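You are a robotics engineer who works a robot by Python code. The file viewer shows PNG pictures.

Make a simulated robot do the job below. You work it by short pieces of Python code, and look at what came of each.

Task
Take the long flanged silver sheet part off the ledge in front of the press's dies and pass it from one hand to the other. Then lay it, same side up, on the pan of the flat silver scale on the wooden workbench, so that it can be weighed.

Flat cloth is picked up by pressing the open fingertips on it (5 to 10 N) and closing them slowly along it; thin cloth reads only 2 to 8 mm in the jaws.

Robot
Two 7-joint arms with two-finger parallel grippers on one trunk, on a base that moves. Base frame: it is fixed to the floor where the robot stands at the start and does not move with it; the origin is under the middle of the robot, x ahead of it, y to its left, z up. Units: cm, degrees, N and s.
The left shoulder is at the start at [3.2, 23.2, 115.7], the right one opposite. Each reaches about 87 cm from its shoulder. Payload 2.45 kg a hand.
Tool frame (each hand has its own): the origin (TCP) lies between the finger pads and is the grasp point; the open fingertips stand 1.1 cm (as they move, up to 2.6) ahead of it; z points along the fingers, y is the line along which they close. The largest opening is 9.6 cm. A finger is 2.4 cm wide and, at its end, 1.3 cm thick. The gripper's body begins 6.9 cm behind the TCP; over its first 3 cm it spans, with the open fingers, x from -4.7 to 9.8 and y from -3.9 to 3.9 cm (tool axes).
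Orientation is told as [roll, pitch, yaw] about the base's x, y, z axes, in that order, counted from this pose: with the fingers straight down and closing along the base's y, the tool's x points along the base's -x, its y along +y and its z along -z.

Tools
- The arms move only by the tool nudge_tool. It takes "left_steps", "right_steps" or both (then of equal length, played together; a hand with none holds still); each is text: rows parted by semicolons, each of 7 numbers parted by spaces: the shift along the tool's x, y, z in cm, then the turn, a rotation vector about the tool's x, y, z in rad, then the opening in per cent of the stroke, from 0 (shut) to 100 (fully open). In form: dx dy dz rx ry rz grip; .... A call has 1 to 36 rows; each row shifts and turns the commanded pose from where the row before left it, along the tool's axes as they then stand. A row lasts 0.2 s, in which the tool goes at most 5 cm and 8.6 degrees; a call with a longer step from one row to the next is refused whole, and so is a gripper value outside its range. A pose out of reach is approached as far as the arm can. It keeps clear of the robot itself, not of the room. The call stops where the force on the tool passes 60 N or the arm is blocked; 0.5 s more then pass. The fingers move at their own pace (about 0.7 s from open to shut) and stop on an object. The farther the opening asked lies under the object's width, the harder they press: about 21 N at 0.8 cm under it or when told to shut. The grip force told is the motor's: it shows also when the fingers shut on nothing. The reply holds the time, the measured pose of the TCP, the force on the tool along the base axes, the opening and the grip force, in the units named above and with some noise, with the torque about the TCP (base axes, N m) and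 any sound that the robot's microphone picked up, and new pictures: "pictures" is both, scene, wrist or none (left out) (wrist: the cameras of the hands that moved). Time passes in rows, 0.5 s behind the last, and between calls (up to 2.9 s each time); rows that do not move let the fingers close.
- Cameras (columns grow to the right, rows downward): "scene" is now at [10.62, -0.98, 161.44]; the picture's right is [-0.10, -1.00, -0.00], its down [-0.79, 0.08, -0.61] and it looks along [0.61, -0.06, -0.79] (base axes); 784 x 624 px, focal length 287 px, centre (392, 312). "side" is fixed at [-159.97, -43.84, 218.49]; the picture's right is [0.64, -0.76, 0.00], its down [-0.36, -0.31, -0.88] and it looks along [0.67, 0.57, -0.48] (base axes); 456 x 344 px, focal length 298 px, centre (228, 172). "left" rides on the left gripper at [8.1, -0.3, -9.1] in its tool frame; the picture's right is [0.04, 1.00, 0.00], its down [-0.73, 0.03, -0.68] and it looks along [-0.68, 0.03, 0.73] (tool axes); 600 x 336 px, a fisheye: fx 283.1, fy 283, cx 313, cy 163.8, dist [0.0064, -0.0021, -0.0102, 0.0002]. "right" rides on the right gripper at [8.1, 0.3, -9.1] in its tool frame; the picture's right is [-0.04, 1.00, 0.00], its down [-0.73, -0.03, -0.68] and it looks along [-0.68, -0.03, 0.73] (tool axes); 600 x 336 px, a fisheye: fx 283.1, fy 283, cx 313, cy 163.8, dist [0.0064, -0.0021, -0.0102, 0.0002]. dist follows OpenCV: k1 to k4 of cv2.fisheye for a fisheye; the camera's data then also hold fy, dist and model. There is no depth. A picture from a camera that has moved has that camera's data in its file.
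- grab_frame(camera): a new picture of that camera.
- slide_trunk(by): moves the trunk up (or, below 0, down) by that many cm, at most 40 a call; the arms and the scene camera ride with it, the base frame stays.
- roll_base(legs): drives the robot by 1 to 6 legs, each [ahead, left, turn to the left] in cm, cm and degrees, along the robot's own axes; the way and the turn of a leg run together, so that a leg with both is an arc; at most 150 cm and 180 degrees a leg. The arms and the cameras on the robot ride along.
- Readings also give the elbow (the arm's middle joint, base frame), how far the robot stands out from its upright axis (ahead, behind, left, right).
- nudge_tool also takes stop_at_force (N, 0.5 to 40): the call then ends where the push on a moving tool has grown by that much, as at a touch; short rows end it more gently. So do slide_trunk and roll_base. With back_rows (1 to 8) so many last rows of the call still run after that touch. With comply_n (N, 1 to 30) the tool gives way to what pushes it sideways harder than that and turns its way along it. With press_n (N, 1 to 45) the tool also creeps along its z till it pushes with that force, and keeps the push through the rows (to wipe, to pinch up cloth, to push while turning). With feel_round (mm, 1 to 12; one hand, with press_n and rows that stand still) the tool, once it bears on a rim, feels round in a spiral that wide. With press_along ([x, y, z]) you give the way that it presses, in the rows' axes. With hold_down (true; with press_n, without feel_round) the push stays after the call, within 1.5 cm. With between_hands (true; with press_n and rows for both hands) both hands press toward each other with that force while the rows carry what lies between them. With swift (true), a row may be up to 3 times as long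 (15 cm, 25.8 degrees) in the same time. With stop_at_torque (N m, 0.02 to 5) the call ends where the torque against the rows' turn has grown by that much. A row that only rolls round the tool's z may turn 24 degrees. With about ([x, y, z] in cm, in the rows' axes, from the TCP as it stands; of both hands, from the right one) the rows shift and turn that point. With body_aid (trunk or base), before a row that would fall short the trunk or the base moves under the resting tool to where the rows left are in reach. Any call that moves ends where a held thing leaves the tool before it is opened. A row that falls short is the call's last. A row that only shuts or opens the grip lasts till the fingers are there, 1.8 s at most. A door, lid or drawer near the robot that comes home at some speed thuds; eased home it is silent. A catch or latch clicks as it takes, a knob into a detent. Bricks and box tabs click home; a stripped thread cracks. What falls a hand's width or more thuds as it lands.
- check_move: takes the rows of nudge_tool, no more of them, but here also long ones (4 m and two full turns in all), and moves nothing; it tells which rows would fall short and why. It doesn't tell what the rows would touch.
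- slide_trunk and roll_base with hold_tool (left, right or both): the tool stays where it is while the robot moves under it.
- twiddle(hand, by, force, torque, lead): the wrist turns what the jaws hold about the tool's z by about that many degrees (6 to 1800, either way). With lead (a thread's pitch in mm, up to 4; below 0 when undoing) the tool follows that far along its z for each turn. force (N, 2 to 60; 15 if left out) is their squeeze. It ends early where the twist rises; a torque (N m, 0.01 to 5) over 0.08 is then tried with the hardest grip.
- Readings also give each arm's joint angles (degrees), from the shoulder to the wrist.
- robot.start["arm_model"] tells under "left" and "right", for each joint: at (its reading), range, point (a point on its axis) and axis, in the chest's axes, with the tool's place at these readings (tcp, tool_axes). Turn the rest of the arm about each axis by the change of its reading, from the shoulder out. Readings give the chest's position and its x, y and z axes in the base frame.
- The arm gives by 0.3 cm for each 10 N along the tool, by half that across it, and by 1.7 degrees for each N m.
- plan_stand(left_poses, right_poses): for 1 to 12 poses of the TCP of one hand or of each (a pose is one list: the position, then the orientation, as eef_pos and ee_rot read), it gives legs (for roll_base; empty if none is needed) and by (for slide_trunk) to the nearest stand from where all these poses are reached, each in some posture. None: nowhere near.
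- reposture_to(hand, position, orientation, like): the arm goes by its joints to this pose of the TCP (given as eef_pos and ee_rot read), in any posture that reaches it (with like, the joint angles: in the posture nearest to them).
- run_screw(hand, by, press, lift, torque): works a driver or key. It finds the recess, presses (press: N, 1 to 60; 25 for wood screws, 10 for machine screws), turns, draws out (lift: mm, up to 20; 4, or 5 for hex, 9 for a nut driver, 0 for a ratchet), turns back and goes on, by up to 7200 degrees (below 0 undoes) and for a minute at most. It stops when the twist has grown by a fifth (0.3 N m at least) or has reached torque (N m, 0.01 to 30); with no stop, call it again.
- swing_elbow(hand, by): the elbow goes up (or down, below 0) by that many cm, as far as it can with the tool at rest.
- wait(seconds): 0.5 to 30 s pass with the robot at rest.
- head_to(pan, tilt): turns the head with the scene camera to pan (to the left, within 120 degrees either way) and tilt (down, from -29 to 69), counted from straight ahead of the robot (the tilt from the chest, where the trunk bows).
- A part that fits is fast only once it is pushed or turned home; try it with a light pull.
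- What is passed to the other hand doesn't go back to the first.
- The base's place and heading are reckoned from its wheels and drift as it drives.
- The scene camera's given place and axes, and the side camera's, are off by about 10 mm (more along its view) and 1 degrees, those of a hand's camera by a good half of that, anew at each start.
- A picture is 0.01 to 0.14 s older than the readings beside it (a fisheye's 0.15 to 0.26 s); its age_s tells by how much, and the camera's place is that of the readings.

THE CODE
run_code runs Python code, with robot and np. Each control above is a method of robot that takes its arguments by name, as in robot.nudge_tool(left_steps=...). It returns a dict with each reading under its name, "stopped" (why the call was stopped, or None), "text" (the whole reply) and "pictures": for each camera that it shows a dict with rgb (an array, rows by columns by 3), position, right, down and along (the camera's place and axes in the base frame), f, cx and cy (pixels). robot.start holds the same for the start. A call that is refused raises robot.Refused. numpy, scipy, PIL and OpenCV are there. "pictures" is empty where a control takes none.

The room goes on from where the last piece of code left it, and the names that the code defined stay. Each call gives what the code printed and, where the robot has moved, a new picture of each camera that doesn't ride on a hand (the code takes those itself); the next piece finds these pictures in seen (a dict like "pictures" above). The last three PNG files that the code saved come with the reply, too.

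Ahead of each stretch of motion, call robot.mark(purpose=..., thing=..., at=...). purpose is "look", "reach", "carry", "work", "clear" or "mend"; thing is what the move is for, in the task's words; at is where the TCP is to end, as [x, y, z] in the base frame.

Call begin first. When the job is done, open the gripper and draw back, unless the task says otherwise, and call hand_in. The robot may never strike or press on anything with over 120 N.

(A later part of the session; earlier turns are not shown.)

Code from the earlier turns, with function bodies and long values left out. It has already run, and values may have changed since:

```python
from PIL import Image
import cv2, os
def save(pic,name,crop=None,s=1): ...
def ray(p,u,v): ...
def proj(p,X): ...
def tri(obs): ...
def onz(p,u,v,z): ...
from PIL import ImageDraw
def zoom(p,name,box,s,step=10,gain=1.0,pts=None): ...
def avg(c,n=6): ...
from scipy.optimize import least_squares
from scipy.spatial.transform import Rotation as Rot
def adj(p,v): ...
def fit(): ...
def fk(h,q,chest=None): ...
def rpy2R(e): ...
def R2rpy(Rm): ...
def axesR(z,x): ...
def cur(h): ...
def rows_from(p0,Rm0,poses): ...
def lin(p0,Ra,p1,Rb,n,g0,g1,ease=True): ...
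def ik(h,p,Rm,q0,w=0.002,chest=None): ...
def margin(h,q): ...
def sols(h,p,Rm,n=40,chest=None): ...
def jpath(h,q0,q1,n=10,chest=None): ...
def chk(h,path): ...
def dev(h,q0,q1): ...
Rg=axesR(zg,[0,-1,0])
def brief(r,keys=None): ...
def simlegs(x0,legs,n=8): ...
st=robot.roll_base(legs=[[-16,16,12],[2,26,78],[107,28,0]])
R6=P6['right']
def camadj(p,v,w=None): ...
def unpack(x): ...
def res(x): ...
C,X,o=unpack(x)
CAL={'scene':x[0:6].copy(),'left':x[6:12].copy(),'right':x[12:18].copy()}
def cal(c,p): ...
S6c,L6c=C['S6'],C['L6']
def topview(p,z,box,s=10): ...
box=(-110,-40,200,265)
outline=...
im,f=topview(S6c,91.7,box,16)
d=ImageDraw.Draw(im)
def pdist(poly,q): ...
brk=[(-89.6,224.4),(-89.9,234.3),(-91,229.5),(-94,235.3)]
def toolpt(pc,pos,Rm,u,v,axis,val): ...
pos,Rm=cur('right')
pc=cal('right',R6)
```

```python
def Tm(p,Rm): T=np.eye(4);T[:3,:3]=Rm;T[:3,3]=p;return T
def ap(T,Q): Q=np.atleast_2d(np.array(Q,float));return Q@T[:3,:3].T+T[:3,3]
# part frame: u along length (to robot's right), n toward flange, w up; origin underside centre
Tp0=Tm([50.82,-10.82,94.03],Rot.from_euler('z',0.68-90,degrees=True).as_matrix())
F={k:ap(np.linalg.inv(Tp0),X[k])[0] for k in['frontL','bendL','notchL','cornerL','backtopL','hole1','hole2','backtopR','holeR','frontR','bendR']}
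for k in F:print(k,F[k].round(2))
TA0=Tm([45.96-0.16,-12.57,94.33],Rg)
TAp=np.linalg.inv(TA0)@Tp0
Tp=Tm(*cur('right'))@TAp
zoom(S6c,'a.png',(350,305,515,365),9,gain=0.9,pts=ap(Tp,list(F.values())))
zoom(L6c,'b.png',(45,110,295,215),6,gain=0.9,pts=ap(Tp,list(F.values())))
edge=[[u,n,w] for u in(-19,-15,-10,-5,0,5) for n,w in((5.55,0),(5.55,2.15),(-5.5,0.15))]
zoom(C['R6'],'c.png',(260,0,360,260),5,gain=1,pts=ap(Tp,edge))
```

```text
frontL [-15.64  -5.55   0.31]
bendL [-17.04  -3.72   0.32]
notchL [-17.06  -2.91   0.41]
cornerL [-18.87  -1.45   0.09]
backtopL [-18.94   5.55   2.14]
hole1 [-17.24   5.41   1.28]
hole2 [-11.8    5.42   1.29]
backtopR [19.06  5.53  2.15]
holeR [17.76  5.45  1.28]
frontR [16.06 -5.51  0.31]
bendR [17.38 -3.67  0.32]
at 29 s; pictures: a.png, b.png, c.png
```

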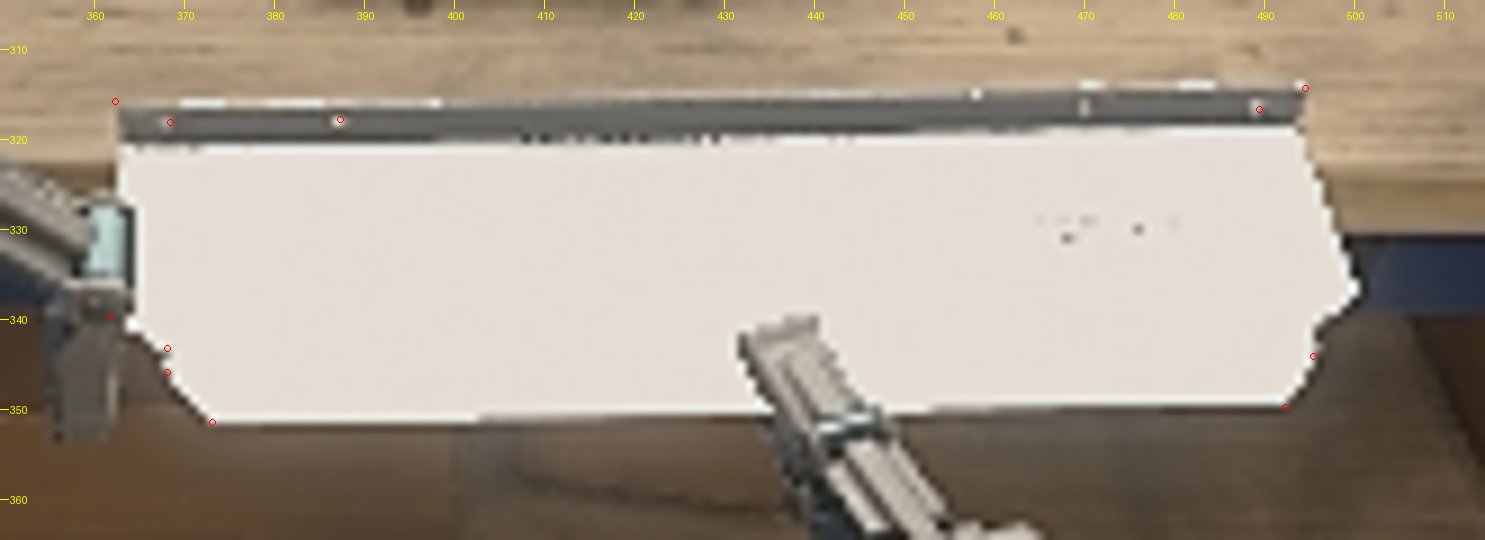

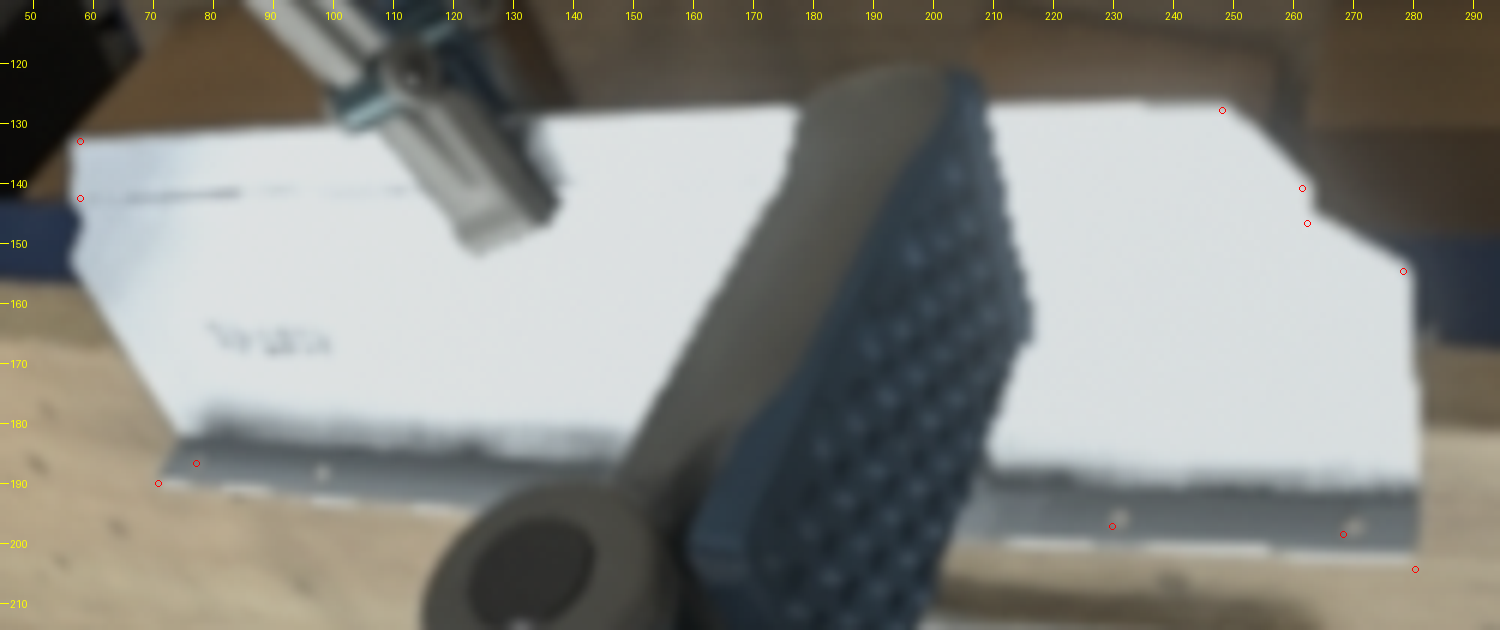

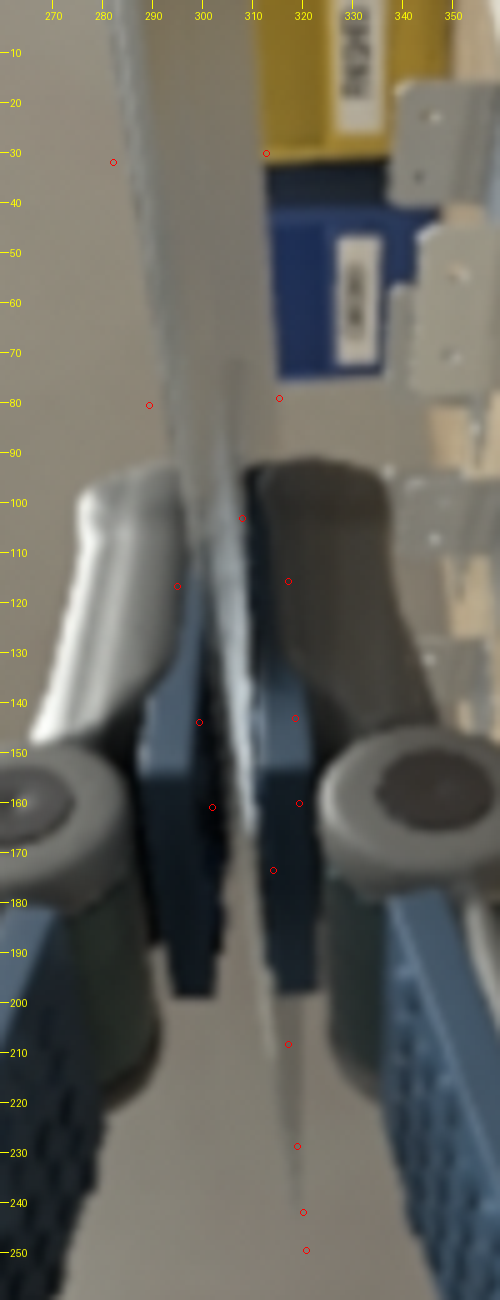

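```python
def fitpart(T0,obs,lines=(),ps=0.5,rs=3):
    def mk(v): return T0@Tm(v[:3],Rot.from_rotvec(np.radians(v[3:])).as_matrix())
    def f(v):
        T=mk(v);r=list(v[:3]/ps)+list(v[3:]/rs)
        for p,q,u,w in obs: r+=list((proj(p,ap(T,q))[0]-[u,w])/0.8)
        for p,(n,w),u,vv in lines:
            a=ap(T,[0,n,w])[0];O,Dd=ray(p,u,vv);nn=np.cross(a-O,T[:3,0]);nn/=np.linalg.norm(nn);r.append(Dd@nn*285/0.8)
        return np.array(r)
    s=least_squares(f,np.zeros(6),loss='soft_l1');print('fit',s.x.round(2),np.sqrt(np.mean(s.fun**2)).round(2));return mk(s.x)
R6c=C['R6']
obs=[(L6c,F['frontL'],249,126.5),(L6c,F['hole1'],270.3,197.3),(L6c,F['hole2'],231,196),(L6c,F['backtopR'],70.5,190),(L6c,F['frontR'],56.5,132.5),(S6c,F['hole1'],368,318),(S6c,F['hole2'],387,318),(S6c,F['backtopR'],494.5,314.3),(S6c,F['frontR'],492.3,350),(S6c,F['frontL'],373,351.5)]
lines=[(R6c,(5.5,0),311,10),(R6c,(5.5,0),314.7,70),(R6c,(-5.5,.3),282,10),(R6c,(-5.5,.3),293,90),(R6c,(-5.5,.3),315,228)]
Tp=fitpart(Tp,obs,lines);TAp=np.linalg.inv(Tm(*cur('right')))@Tp
def robT(s=None):
    s=s or st;c=np.array(s['chest position']);y=np.array(s['chest axes'][1]);h=np.arctan2(-y[0],y[1])
    Rz=Rot.from_euler('z',h).as_matrix();return Tm(np.r_[c[:2],0]-Rz@[1.8,0,0],Rz)
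TPB=Tm([0,5.5,0.1+0.15+2.5],axesR([0,0,-1],[1,0,0]))   # left TCP in part frame
def partpose(hem,yaw,tilt):
    Rm=Rot.from_euler('z',yaw,degrees=True).as_matrix()@Rot.from_euler('x',tilt,degrees=True).as_matrix()
    return Tm(np.array(hem)-Rm@[0,-5.55,0],Rm)
def linT(Ta,Tb,n): return [Tm(p,Rm) for p,Rm,g in lin(Ta[:3,3],Ta[:3,:3],Tb[:3,3],Tb[:3,:3],n,0,0)]
def follow(h,q,Ts):
    em=0;mm=999
    for T in Ts: q,e=ik(h,T[:3,3],T[:3,:3],q);em=max(em,e);mm=min(mm,margin(h,q))
    return q,round(em,2),round(mm)
TR=robT();Tstand=Tm([-62,177,0],Rot.from_euler('z',90,degrees=True).as_matrix())
W2N=TR@np.linalg.inv(Tstand)   # world at final stand -> world at present stand
cen=np.array([-72.5,232.2]);yawP=-36
nP=np.array([-np.sin(np.radians(yawP)),np.cos(np.radians(yawP))]);hemP=np.r_[cen-5.55*nP,91.7]
print('hemP',hemP,np.linalg.inv(Tstand)@np.r_[hemP,1])
for hem,yw,tl in(([46,0,106],0,35),([48,0,106],0,35),([48,0,104],-10,35),([48,3,106],10,35),([46,0,110],0,40)):
    Th=TR@partpose(hem,yw-90,tl)
    qa,ea,ma=follow('right',np.array(st['right_joint angles']),linT(Tm(*cur('right')),Th@np.linalg.inv(TAp),12))
    qb,eb,mb=follow('left',np.array(st['left_joint angles']),linT(Tm(*cur('left')),Th@TPB@Tm([0,0,-5],np.eye(3)),12)+[Th@TPB])
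    T1=W2N@partpose(hemP,yawP,tl);T2=W2N@partpose(hemP,yawP,0)
    qc,ec,mc=follow('left',qb,[T@TPB for T in linT(Th,T1,10)]);qd,ed,md=follow('left',qc,[T@TPB for T in linT(T1,T2,6)])
    iv=np.linalg.inv(TR)
    print(hem,yw,tl,'\n A',qa.round(),ea,ma,ap(iv,fk('right',qa)[2][[3,5]]).round().tolist(),'\n B',qb.round(),eb,mb,ap(iv,fk('left',qb)[2][[3,5]]).round().tolist(),'\n  ',qc.round(),ec,mc,qd.round(),ed,md,ap(iv,fk('left',qd)[2][[3,5]]).round().tolist())
```

```text
fit [-0.15 -0.24  0.11 -0.75 -0.3  -0.02] 0.4
hemP [-75.76220815 227.70995568  91.7       ] [50.70995568 13.76220815 91.7         1.        ]
[46, 0, 106] 0 35 
 A [ 29.  28. -60. 122. -83. -45.  -3.] 0.0 18 [[18.0, -37.0, 88.0], [31.0, -9.0, 95.0]] 
 B [ 109.   17.  -82.   99. -108.   95.  -10.] 0.0 3 [[36.0, 31.0, 125.0], [42.0, -0.0, 132.0]] 
   [  92.   41.  -86.  107. -108.   63.  -57.] 0.0 22 [ 93.  16. -91.  66. -90.  89. -75.] 0.0 26 [[37.0, 30.0, 116.0], [60.0, 7.0, 115.0]]
[48, 0, 106] 0 35 
 A [ 31.  28. -59. 119. -83. -43.  -1.] 0.0 19 [[19.0, -37.0, 88.0], [33.0, -9.0, 95.0]] 
 B [ 109.   16.  -82.   95. -109.   93.  -13.] 0.0 3 [[36.0, 30.0, 125.0], [44.0, -0.0, 132.0]] 
   [  92.   41.  -85.  107. -108.   64.  -57.] 0.0 23 [ 93.  16. -91.  66. -90.  89. -75.] 0.0 26 [[37.0, 30.0, 116.0], [60.0, 7.0, 115.0]]
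[48, 0, 104] -10 35 
 A [ 30.  24. -63. 116. -85. -55.  -7.] 0.0 19 [[19.0, -35.0, 88.0], [31.0, -6.0, 93.0]] 
 B [ 105.   18.  -81.   97. -110.   89.  -21.] 0.0 3 [[36.0, 31.0, 123.0], [44.0, 1.0, 130.0]] 
   [  90.   41.  -84.  107. -109.   65.  -58.] 0.0 28 [ 92.  16. -89.  66. -91.  90. -75.] 0.0 25 [[37.0, 30.0, 115.0], [60.0, 7.0, 115.0]]
[48, 3, 106] 10 35 
 A [ 32.  26. -58. 116. -87. -34.   9.] 0.0 19 [[20.0, -36.0, 88.0], [34.0, -8.0, 95.0]] 
 B [ 109.   20.  -83.   97. -109.   98.   -6.] 0.0 3 [[35.0, 32.0, 125.0], [44.0, 2.0, 132.0]] 
   [  92.   41.  -86.  107. -108.   63.  -57.] 0.0 19 [ 93.  16. -91.  66. -89.  89. -75.] 0.0 26 [[37.0, 30.0, 116.0], [60.0, 7.0, 115.0]]
[46, 0, 110] 0 40 
 A [ 33.  28. -59. 124. -82. -44.  -5.] 0.0 17 [[20.0, -37.0, 89.0], [32.0, -9.0, 98.0]] 
 B [ 114.   17.  -81.  100. -108.   96.  -10.] 0.0 3 [[35.0, 31.0, 128.0], [39.0, -0.0, 135.0]] 
   [  92.   45.  -87.  111. -112.   59.  -54.] 0.0 21 [ 94.  16. -92.  66. -89.  88. -75.] 0.0 27 [[37.0, 30.0, 116.0], [60.0, 7.0, 115.0]]
at 29 s; pictures: none, as the robot has not moved
```

```python
im,f=topview(S6c,90.1,(-110,-10,200,270),12);d=ImageDraw.Draw(im)
Tp=Tm(*cur('right'))@TAp
tgt=Tm([-65,175,0],Rot.from_euler('z',90.9,degrees=True).as_matrix())
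M=tgt@np.linalg.inv(robT())
print(robT().round(3))
d.line([f(q) for q in ap(M@Tp,np.c_[outline,np.zeros(len(outline))])],fill='red',width=2)
im.save('a.png')
print(ap(M@Tp,[[-19,5.5,0],[19,5.5,0],[19,-5.5,0]]).round(1),ap(M,fk('right',np.array(st['right_joint angles']))[2][[3,5]]).round(1))
print(np.linalg.inv(robT())@np.r_[-65,175,0,1])
```

```text
[[-1.6000e-02 -1.0000e+00  0.0000e+00 -7.8770e+01]
 [ 1.0000e+00 -1.6000e-02  0.0000e+00  1.3554e+02]
 [ 0.0000e+00  0.0000e+00  1.0000e+00  0.0000e+00]
 [ 0.0000e+00  0.0000e+00  0.0000e+00  1.0000e+00]]
[[-74.3 239.9  99.7]
 [-36.3 241.  100. ]
 [-36.  230.  100.2]] [[-18.6 194.8  96.2]
 [-46.1 210.4 100.4]]
[ 39.2286233  -14.41574688   0.           1.        ]
at 29 s; pictures: a.png
```

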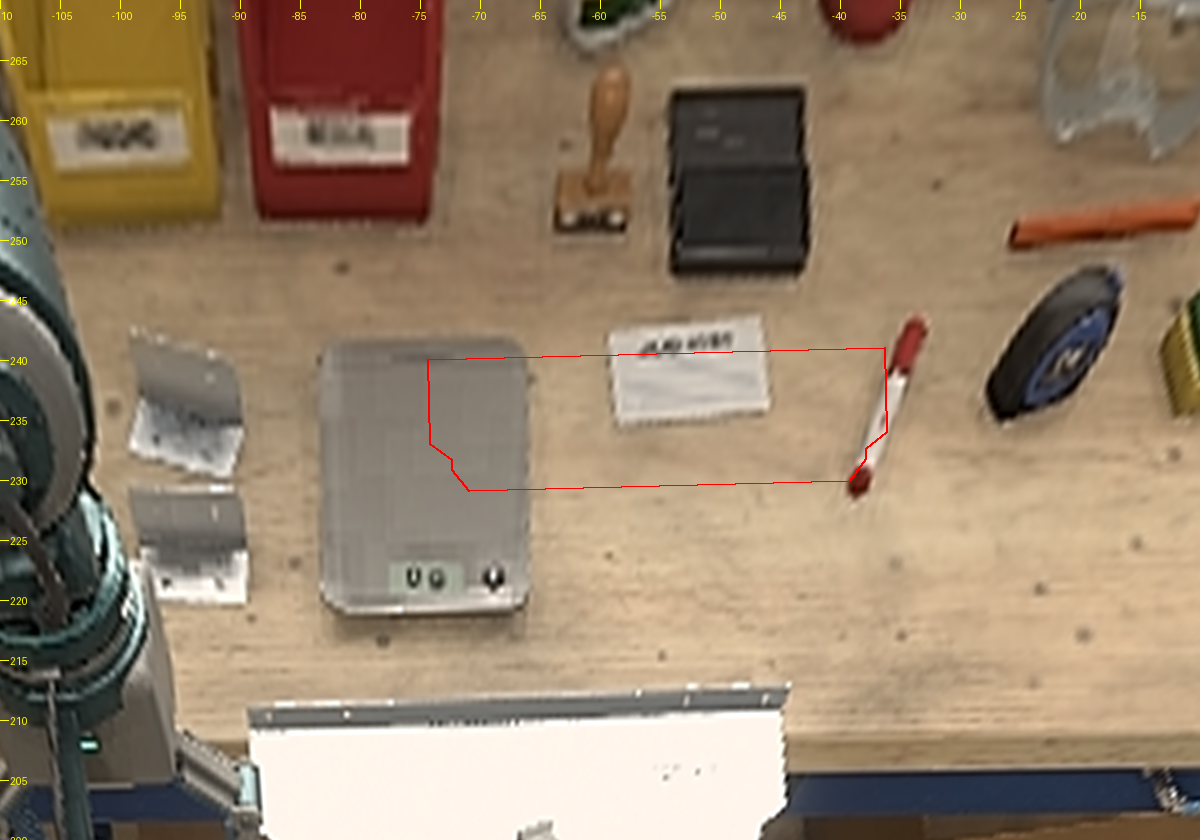

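```python
robot.mark(purpose='carry',thing='long flanged silver sheet part',at=[-53.3,230.2,100.1])
st=robot.roll_base(legs=[[39.2,-14.4,0]]);brief(st)
P7={c:avg(c,5) for c in ['scene','left','right']}
S7,L7,R7=[cal(c,P7[c]) for c in['scene','left','right']]
known=[X[k] for k in['knot1','knot2','knot3','knot4','key','dispL','b1h1','b1h2','b2h1','b2h2','b1top','b2top']]
zoom(L7,'b.png',(200,20,480,260),5,gain=1,pts=known,step=20)
zoom(S7,'a.png',(270,270,430,400),8,gain=1,pts=known)
```

```text
stopped: None
  t: 32.2
  left_eef_pos: [-77.72, 218.34, 117.21]
  left_ee_rot: [0.2, 0.2, 91.4]
  left_ft_force: [0.3, -0.2, 1.3]
  left_ft_torque: [0.03, 0.0, 0.02]
  left_gripper_width: 9.6
  left_gripper_force: 0.1
  left_joint angles: [108.0, 31.5, -70.7, 99.9, -71.7, 113.7, -105.6]
  left_elbow: [-104.27, 206.71, 124.53]
  right_eef_pos: [-53.54, 229.98, 100.24]
  right_ee_rot: [-90.0, 0.1, -158.6]
  right_ft_force: [0.3, -0.1, -4.1]
  right_ft_torque: [-0.26, -0.09, 0.01]
  right_gripper_width: 0.12
  right_gripper_force: 16.8
  right_joint angles: [38.2, 47.3, -55.5, 125.9, -23.6, -45.1, -15.2]
  right_elbow: [-18.54, 194.73, 96.02]
  robot x, y, heading: [-64.73, 175.06, 91.4]
  chest position: [-64.84, 176.61, 115.73]
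at 32 s; pictures: scene, side, b.png, a.png
```

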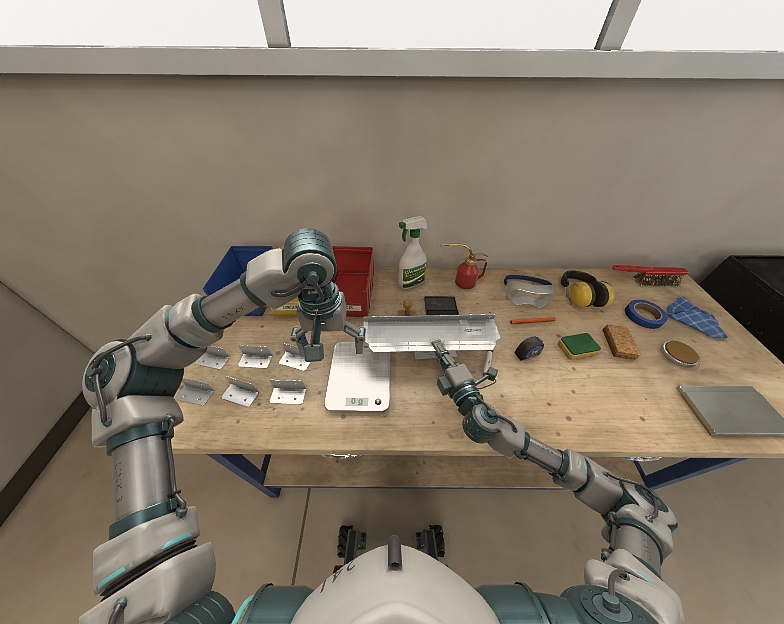

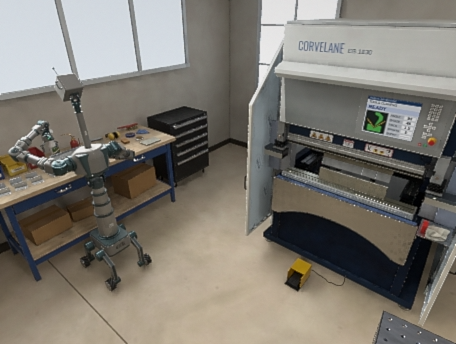

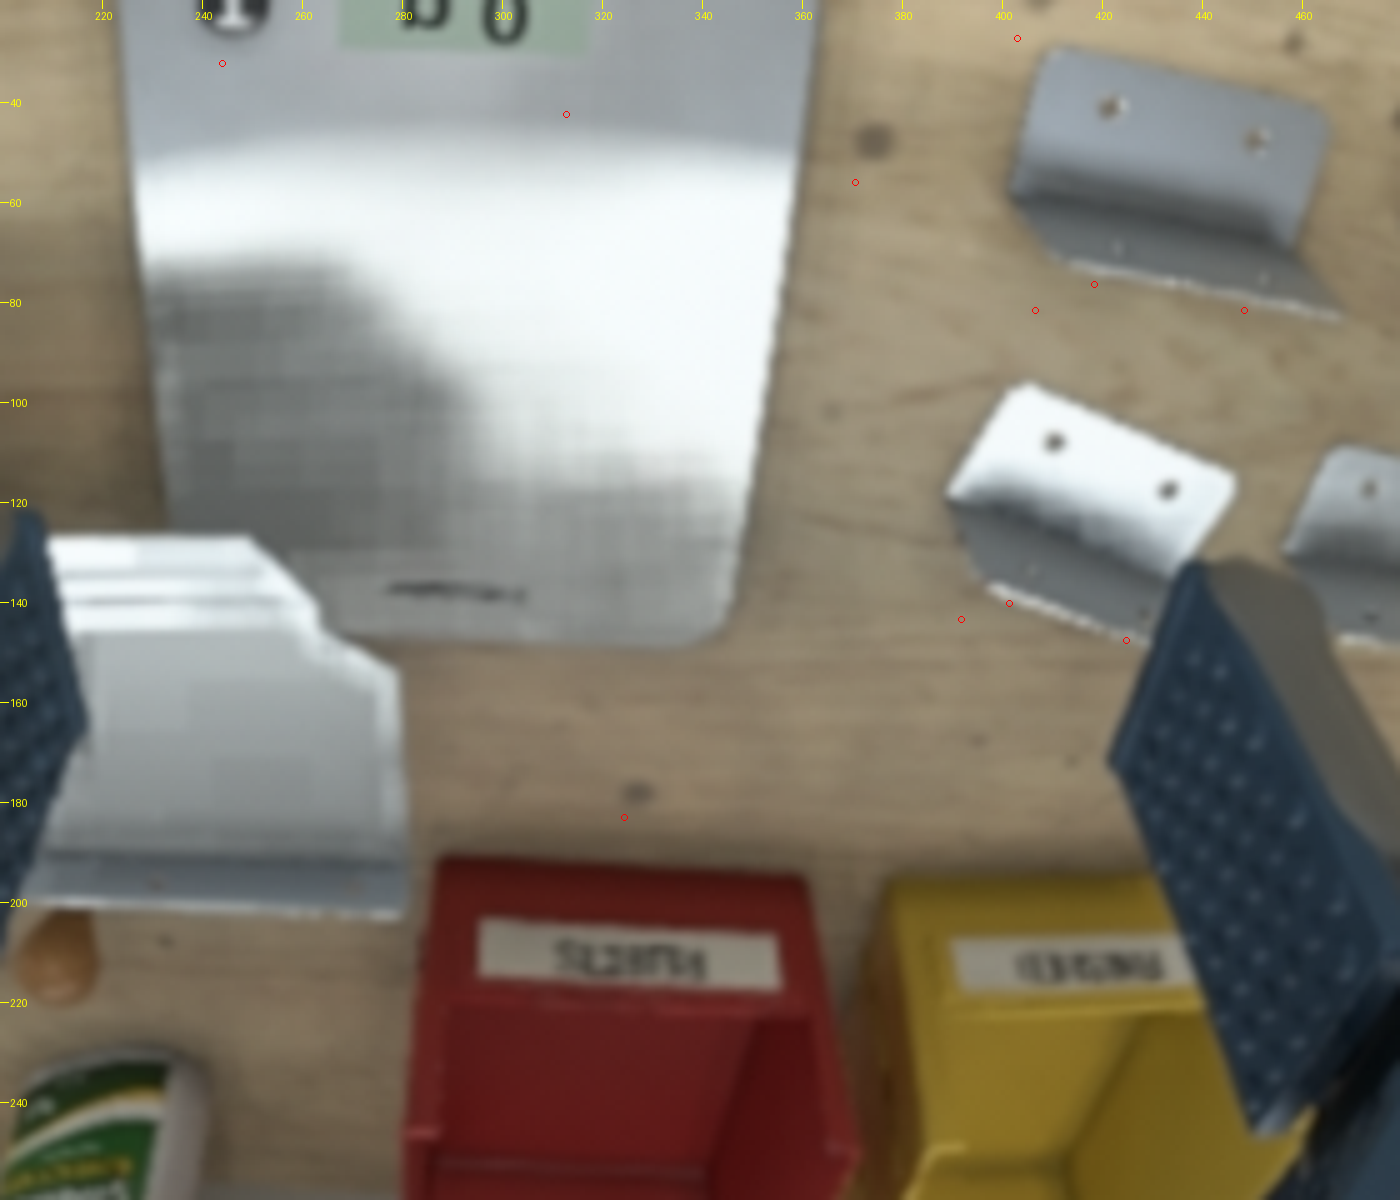

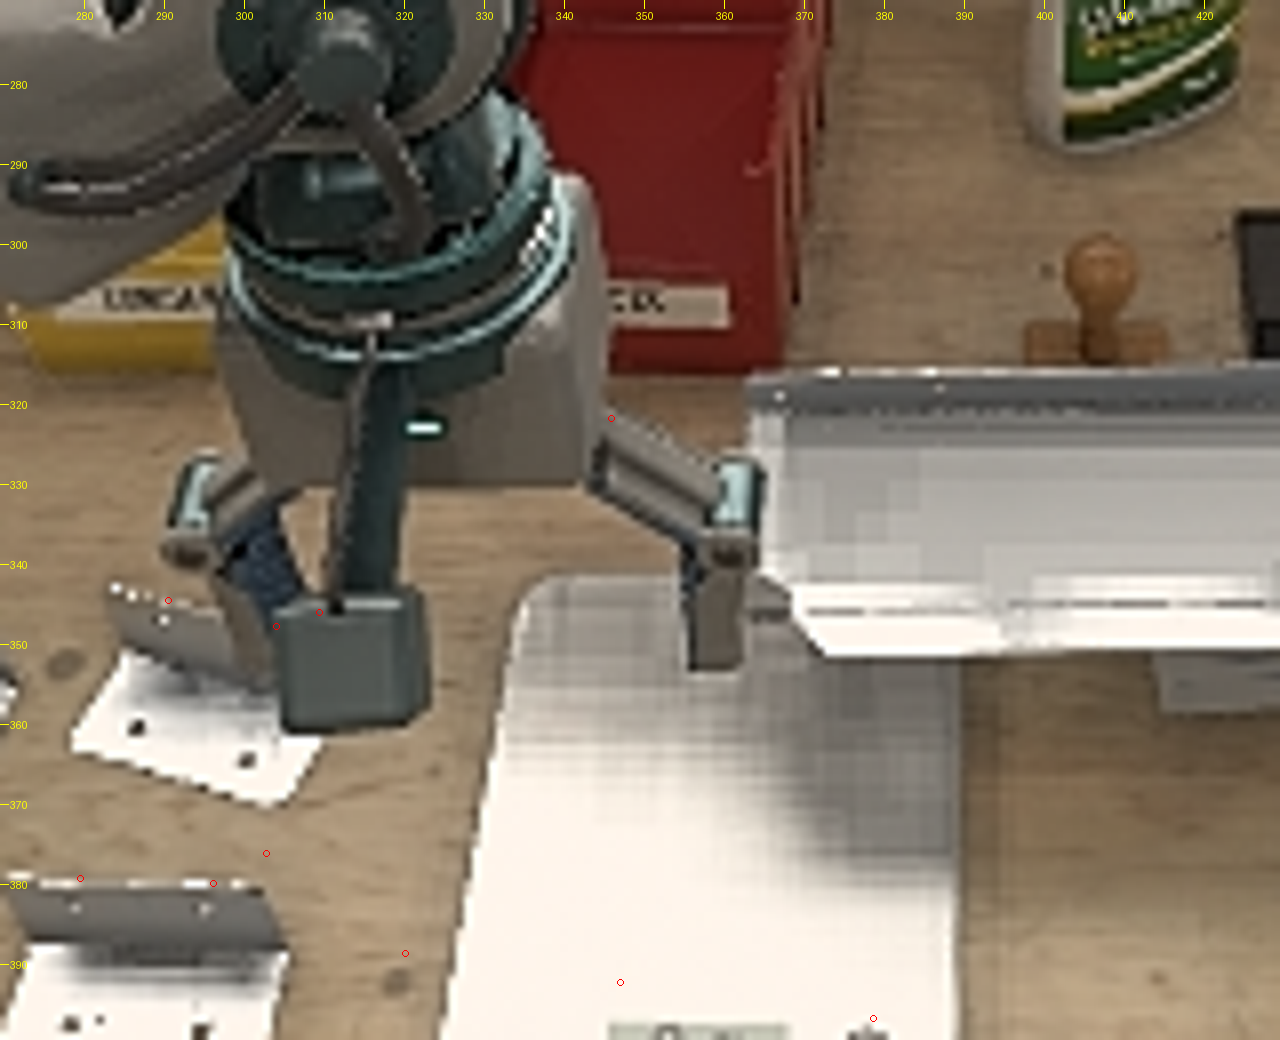

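```python
zoom(L7,'b.png',(200,0,480,160),6,gain=1,step=20)
zoom(S7,'a.png',(265,335,405,425),10,gain=0.9)
```

```text
at 32 s; pictures: b.png, a.png
```

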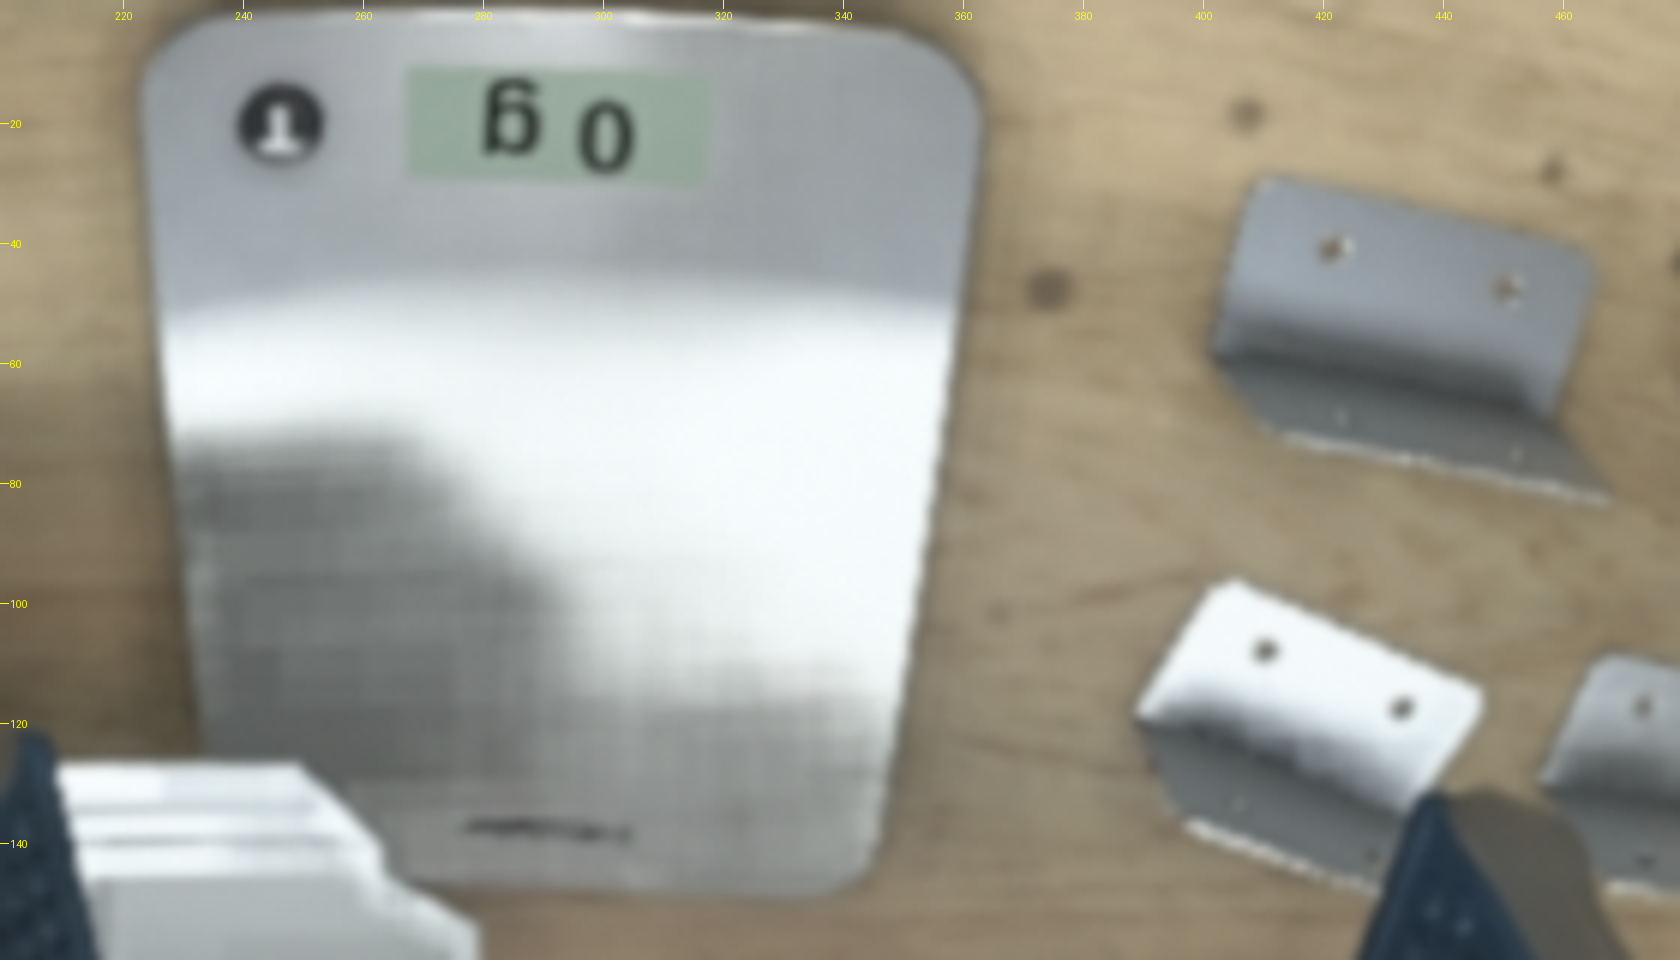

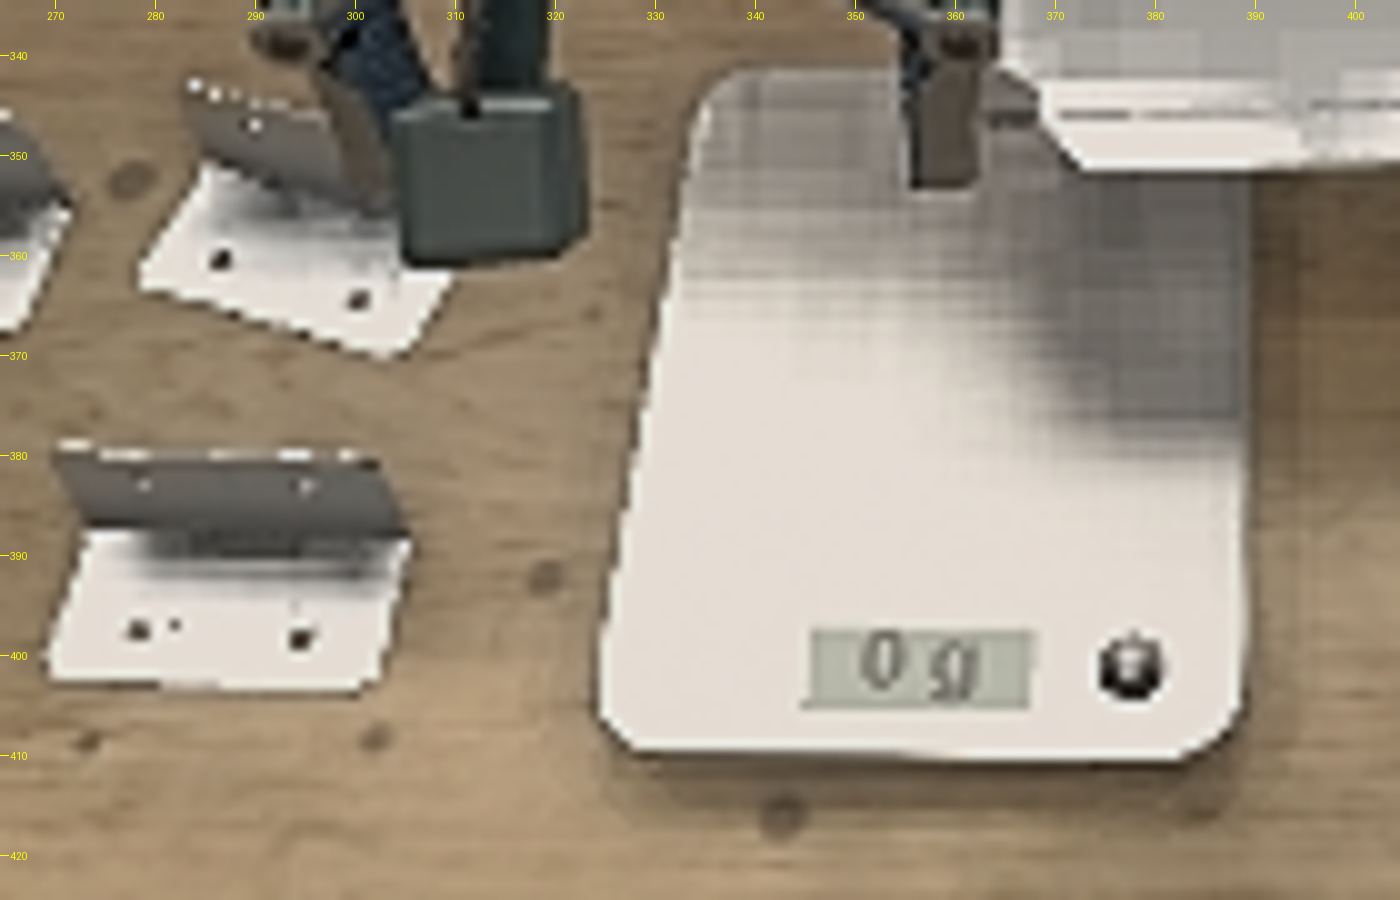

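```python
for n,(a,b) in dict(knot2=((319,392.2),(374.3,47.7)),knot3=((302,408.3),(407.3,18.7)),knot6=((273.3,408.6),(458,28)),key=((377.6,401.2),(246.2,20.2)),dispBL=((345.6,397.4),(317,30.5)),dispBR=((367.8,397.5),(267.3,28.8)),dispFR=((367.4,405.4),(267.2,10.5)),b1f1=((294.5,398.4),(421.5,41)),b1f2=((278.3,397.5),(450.5,47.5)),b2f1=((300.3,364.5),(410.3,108)),b2f2=((286.6,360.4),(433,117.5)),b1h1=((295,383),(423,68.7)),b2h2=((290,347),(428,142))).items():
    print(n,tri([(S7,*a),(L7,*b)]),X.get(n,'').round(2) if n in X else '')
for z in(91.7,):
    print('pan',[onz(L7,u,v,z)[:2].tolist() for u,v in((223,22),(233,122),(300,148),(330,149),(346.5,135),(363,22),(290,1))])
print('b2top',onz(L7,396,137,94.6),'b2bend',onz(L7,388.5,119,90.2),'b1top',onz(L7,411,71.5,94.6),'bin',onz(L7,287,191,90.1),onz(L7,360,195,90.1),'bin lip',onz(L7,300,219,95),'edge',onz(S7,400,454,90.1))
```

```text
knot2 (array([-85.48, 221.66,  91.04]), [0.11, 0.11]) [-85.51 223.2   90.13]
knot3 (array([-89.04, 217.07,  91.07]), [0.13, 0.13]) [-89.14 218.52  90.13]
knot6 (array([-96.37, 216.82,  91.17]), [0.09, 0.09]) 
key (array([-69.41, 218.81,  92.03]), [0.14, 0.14]) [-69.11 220.34  91.71]
dispBL (array([-77.98, 219.96,  91.6 ]), [0.12, 0.12]) 
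dispBR (array([-72.01, 219.89,  91.95]), [0.08, 0.08]) 
dispFR (array([-71.98, 217.54,  92.21]), [0.14, 0.14]) 
b1f1 (array([-91.53, 219.64,  91.33]), [0.09, 0.09]) 
b1f2 (array([-95.69, 219.6 ,  91.8 ]), [0.09, 0.09]) 
b2f1 (array([-91.57, 228.74,  93.52]), [0.04, 0.04]) 
b2f2 (array([-96.24, 230.68,  92.35]), [0.05, 0.05]) 
b1h1 (array([-91.08, 222.13,  95.04]), [0.05, 0.05]) [-91.6  223.99  93.28]
b2h2 (array([-95.26, 233.32,  95.17]), [0.12, 0.12]) [-96.16 235.7   93.28]
pan [[-66.48, 218.93], [-66.57, 234.07], [-76.77, 238.51], [-81.48, 238.4], [-83.69, 235.49], [-83.51, 218.23], [-74.68, 216.3]]
b2top [-90.3  233.14  94.6 ] b2bend [-90.1 233.   90.2] b1top [-89.86 222.94  94.6 ] bin [-74.65 250.48  90.1 ] [-88.75 250.78  90.1 ] bin lip [-77.33 252.57  95.  ] edge [-63.43 206.72  90.1 ]
at 32 s; pictures: none, as the robot has not moved
```

```python
TR=robT();TILT=38
Th=TR@partpose([46,0,114],-90,TILT)
TAh=Th@np.linalg.inv(TAp);TBg=Th@TPB;TBpre=TBg@Tm([0,0,-4.0],np.eye(3))
N=16
pa0,Ra0=cur('right');pb0,Rb0=cur('left')
pathA=lin(pa0,Ra0,TAh[:3,3],TAh[:3,:3],N,0,0);pathB=lin(pb0,Rb0,TBpre[:3,3],TBpre[:3,:3],N,100,30)
print(np.degrees(Rot.from_matrix(Rb0.T@TBpre[:3,:3]).magnitude()),np.degrees(Rot.from_matrix(Ra0.T@TAh[:3,:3]).magnitude()))
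qa=np.array(st['right_joint angles']);qb=np.array(st['left_joint angles'])
for (pa,Ra,_),(pb,Rb,g) in zip(pathA,pathB):
    Tq=Tm(pa,Ra)@TAp
    tips=ap(np.linalg.inv(Tq)@Tm(pb,Rb),[[sx*1.2,sy*(g*.048+1.3),2.5] for sx in(1,-1) for sy in(1,-1)]+[[9.8,0,-6.9]])
    qa,e1=ik('right',pa,Ra,qa);qb,e2=ik('left',pb,Rb,qb)
    print(tips[:,2].min().round(1),qa.round(),qb.round(),round(e1,2),round(e2,2),ap(np.linalg.inv(TR),fk('right',qa)[2][[3,5]]).round().tolist())
rowsA=rows_from(pa0,Ra0,pathA);rowsB=rows_from(pb0,Rb0,pathB)
print(robot.check_move(left_steps=rowsB,right_steps=rowsA)['text'])
```

```text
96.22265138422486 38.716926719665665
14.6 [ 38.  47. -55. 126. -25. -45. -15.] [ 108.   31.  -71.   99.  -73.  113. -103.] 0.0 0.0 [[19.0, -46.0, 96.0], [35.0, -19.0, 100.0]]
14.5 [ 37.  46. -55. 126. -27. -45. -15.] [109.  31. -71.  99. -73. 111. -99.] 0.0 0.0 [[19.0, -46.0, 96.0], [35.0, -19.0, 100.0]]
14.3 [ 37.  45. -55. 127. -30. -46. -15.] [109.  30. -71.  99. -74. 109. -94.] 0.0 0.0 [[19.0, -46.0, 95.0], [34.0, -18.0, 100.0]]
14.0 [ 36.  44. -55. 128. -33. -46. -15.] [110.  30. -71.  99. -75. 108. -89.] 0.0 0.0 [[19.0, -45.0, 95.0], [34.0, -17.0, 100.0]]
13.6 [ 36.  42. -55. 128. -36. -46. -15.] [111.  30. -71.  99. -77. 106. -83.] 0.0 0.0 [[19.0, -44.0, 94.0], [34.0, -17.0, 101.0]]
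13.1 [ 36.  41. -55. 129. -40. -47. -16.] [111.  29. -71.  99. -79. 104. -76.] 0.0 0.0 [[20.0, -44.0, 93.0], [33.0, -16.0, 101.0]]
12.5 [ 35.  39. -55. 129. -43. -47. -16.] [112.  28. -71.  99. -81. 102. -69.] 0.0 0.0 [[20.0, -43.0, 93.0], [33.0, -15.0, 101.0]]
11.8 [ 35.  38. -55. 129. -47. -47. -16.] [113.  27. -72. 100. -83. 101. -61.] 0.0 0.0 [[20.0, -42.0, 92.0], [32.0, -14.0, 101.0]]
10.9 [ 35.  36. -56. 130. -50. -47. -16.] [114.  26. -72.  99. -86. 100. -54.] 0.0 0.0 [[20.0, -41.0, 92.0], [32.0, -13.0, 101.0]]
10.0 [ 35.  35. -56. 130. -54. -47. -16.] [116.  25. -73.  99. -88.  99. -46.] 0.0 0.0 [[21.0, -41.0, 92.0], [32.0, -12.0, 101.0]]
8.9 [ 36.  33. -56. 130. -57. -47. -17.] [117.  23. -74.  99. -91.  99. -39.] 0.0 0.0 [[21.0, -40.0, 91.0], [32.0, -12.0, 101.0]]
7.9 [ 36.  32. -57. 129. -60. -46. -17.] [118.  22. -74.  98. -93.  99. -32.] 0.0 0.0 [[21.0, -39.0, 91.0], [32.0, -11.0, 102.0]]
6.8 [ 36.  30. -57. 129. -62. -46. -17.] [119.  20. -75.  97. -95.  99. -26.] 0.0 0.0 [[22.0, -38.0, 91.0], [31.0, -10.0, 102.0]]
5.8 [ 37.  29. -58. 129. -65. -46. -17.] [119.  18. -76.  96. -97. 100. -21.] 0.0 0.0 [[22.0, -38.0, 91.0], [31.0, -10.0, 102.0]]
5.0 [ 37.  28. -58. 129. -66. -46. -17.] [120.  17. -77.  95. -99. 100. -17.] 0.0 0.0 [[22.0, -37.0, 91.0], [31.0, -9.0, 102.0]]
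4.3 [ 37.  28. -58. 128. -68. -46. -16.] [ 121.   16.  -77.   94. -100.  101.  -13.] 0.0 0.0 [[22.0, -37.0, 90.0], [31.0, -9.0, 102.0]]
every row is in reach
at 32 s; pictures: scene, side
```

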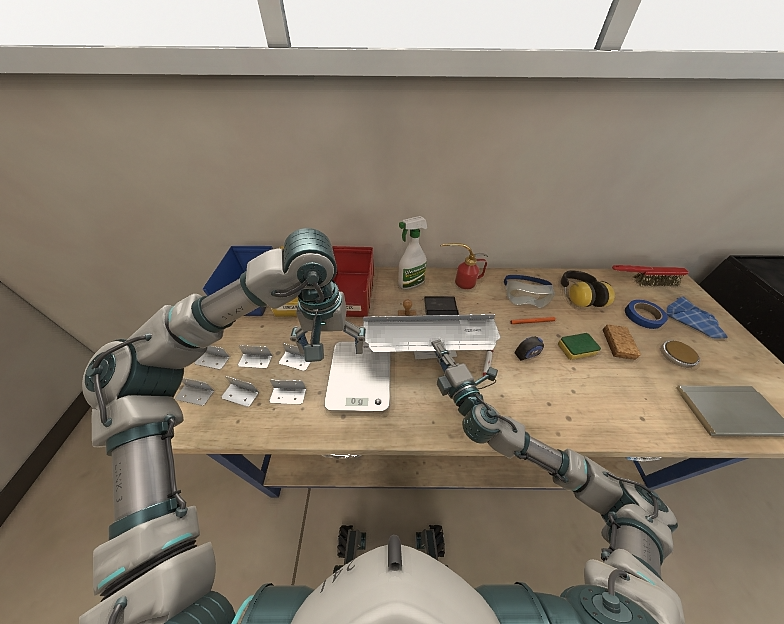

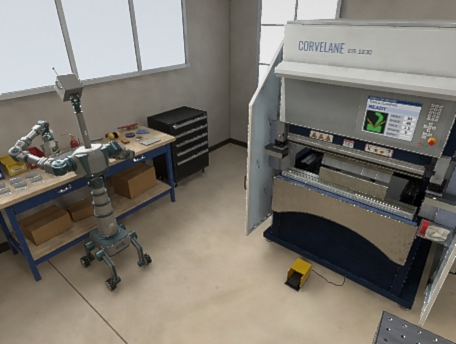

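```python
Th=TR@partpose([46,-1,117],-90,TILT)
TAh=Th@np.linalg.inv(TAp);TBg=Th@TPB;TBpre=TBg@Tm([0,0,-4.0],np.eye(3))
N=17
pathA=lin(pa0,Ra0,TAh[:3,3],TAh[:3,:3],N,0,0);pathB=lin(pb0,Rb0,TBpre[:3,3],TBpre[:3,:3],N,100,30)
rowsA=rows_from(pa0,Ra0,pathA);rowsB=rows_from(pb0,Rb0,pathB)
c=robot.check_move(left_steps=rowsB,right_steps=rowsA)['text'];print(c)
assert c.startswith('every')
robot.mark(purpose='reach',thing='long flanged silver sheet part, to pass it to the left hand',at=TBg[:3,3].round(1).tolist())
st=robot.nudge_tool(left_steps=rowsB,right_steps=rowsA);brief(st)
print('want',TAh[:3,3].round(2),R2rpy(TAh[:3,:3]).round(1),TBpre[:3,3].round(2),R2rpy(TBpre[:3,:3]).round(1))
P8={c:avg(c,4) for c in ['scene','left','right']}
S8,L8,R8=[cal(c,P8[c]) for c in['scene','left','right']]
Tp=Tm(*cur('right'))@TAp
ed=[[u,n,w] for u in(-19,-12,-6,0,4) for n,w in((5.55,0),(5.55,2.15),(-5.5,0.3))]
zoom(L8,'b.png',(140,0,480,300),4,gain=1,pts=ap(Tp,ed),step=20)
zoom(R8,'c.png',(120,0,400,260),4,gain=1,pts=ap(Tm(*cur('left')),[[sx*1.2,sy*1.45,2.5] for sx in(1,-1) for sy in(1,-1)]),step=20)
```

```text
every row is in reach
stopped: None
  t: 36.7
  left_eef_pos: [-65.22, 225.23, 129.18]
  left_ee_rot: [-38.2, -0.1, -178.6]
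  left_ft_force: [-0.1, -0.4, -0.5]
  left_ft_torque: [0.05, 0.0, 0.01]
  left_gripper_width: 2.88
  left_gripper_force: 0.0
  left_joint angles: [132.7, 14.7, -86.9, 89.8, -89.1, 93.4, -14.9]
  left_elbow: [-94.51, 203.71, 137.23]
  right_eef_pos: [-63.29, 221.38, 117.32]
  right_ee_rot: [-127.0, 12.0, -163.1]
  right_ft_force: [0.4, -0.1, -4.5]
  right_ft_torque: [-0.21, -0.09, 0.0]
  right_gripper_width: 0.12
  right_gripper_force: 16.8
  right_joint angles: [40.9, 28.5, -56.9, 132.0, -59.9, -47.3, -22.4]
  right_elbow: [-27.89, 199.49, 91.98]
  left joints allow a turn about the tool's z of: [150.0, -190.0]
  right joints allow a turn about the tool's z of: [300.0, -200.0]
  robot x, y, heading: [-64.74, 175.06, 91.4]
  chest position: [-64.74, 176.61, 115.63]
want [-63.11 221.38 117.55] [-127.2   11.7 -163.1] [-65.04 225.37 129.12] [ -38.     0.  -178.6]
at 37 s; pictures: scene, side, b.png, c.png
```

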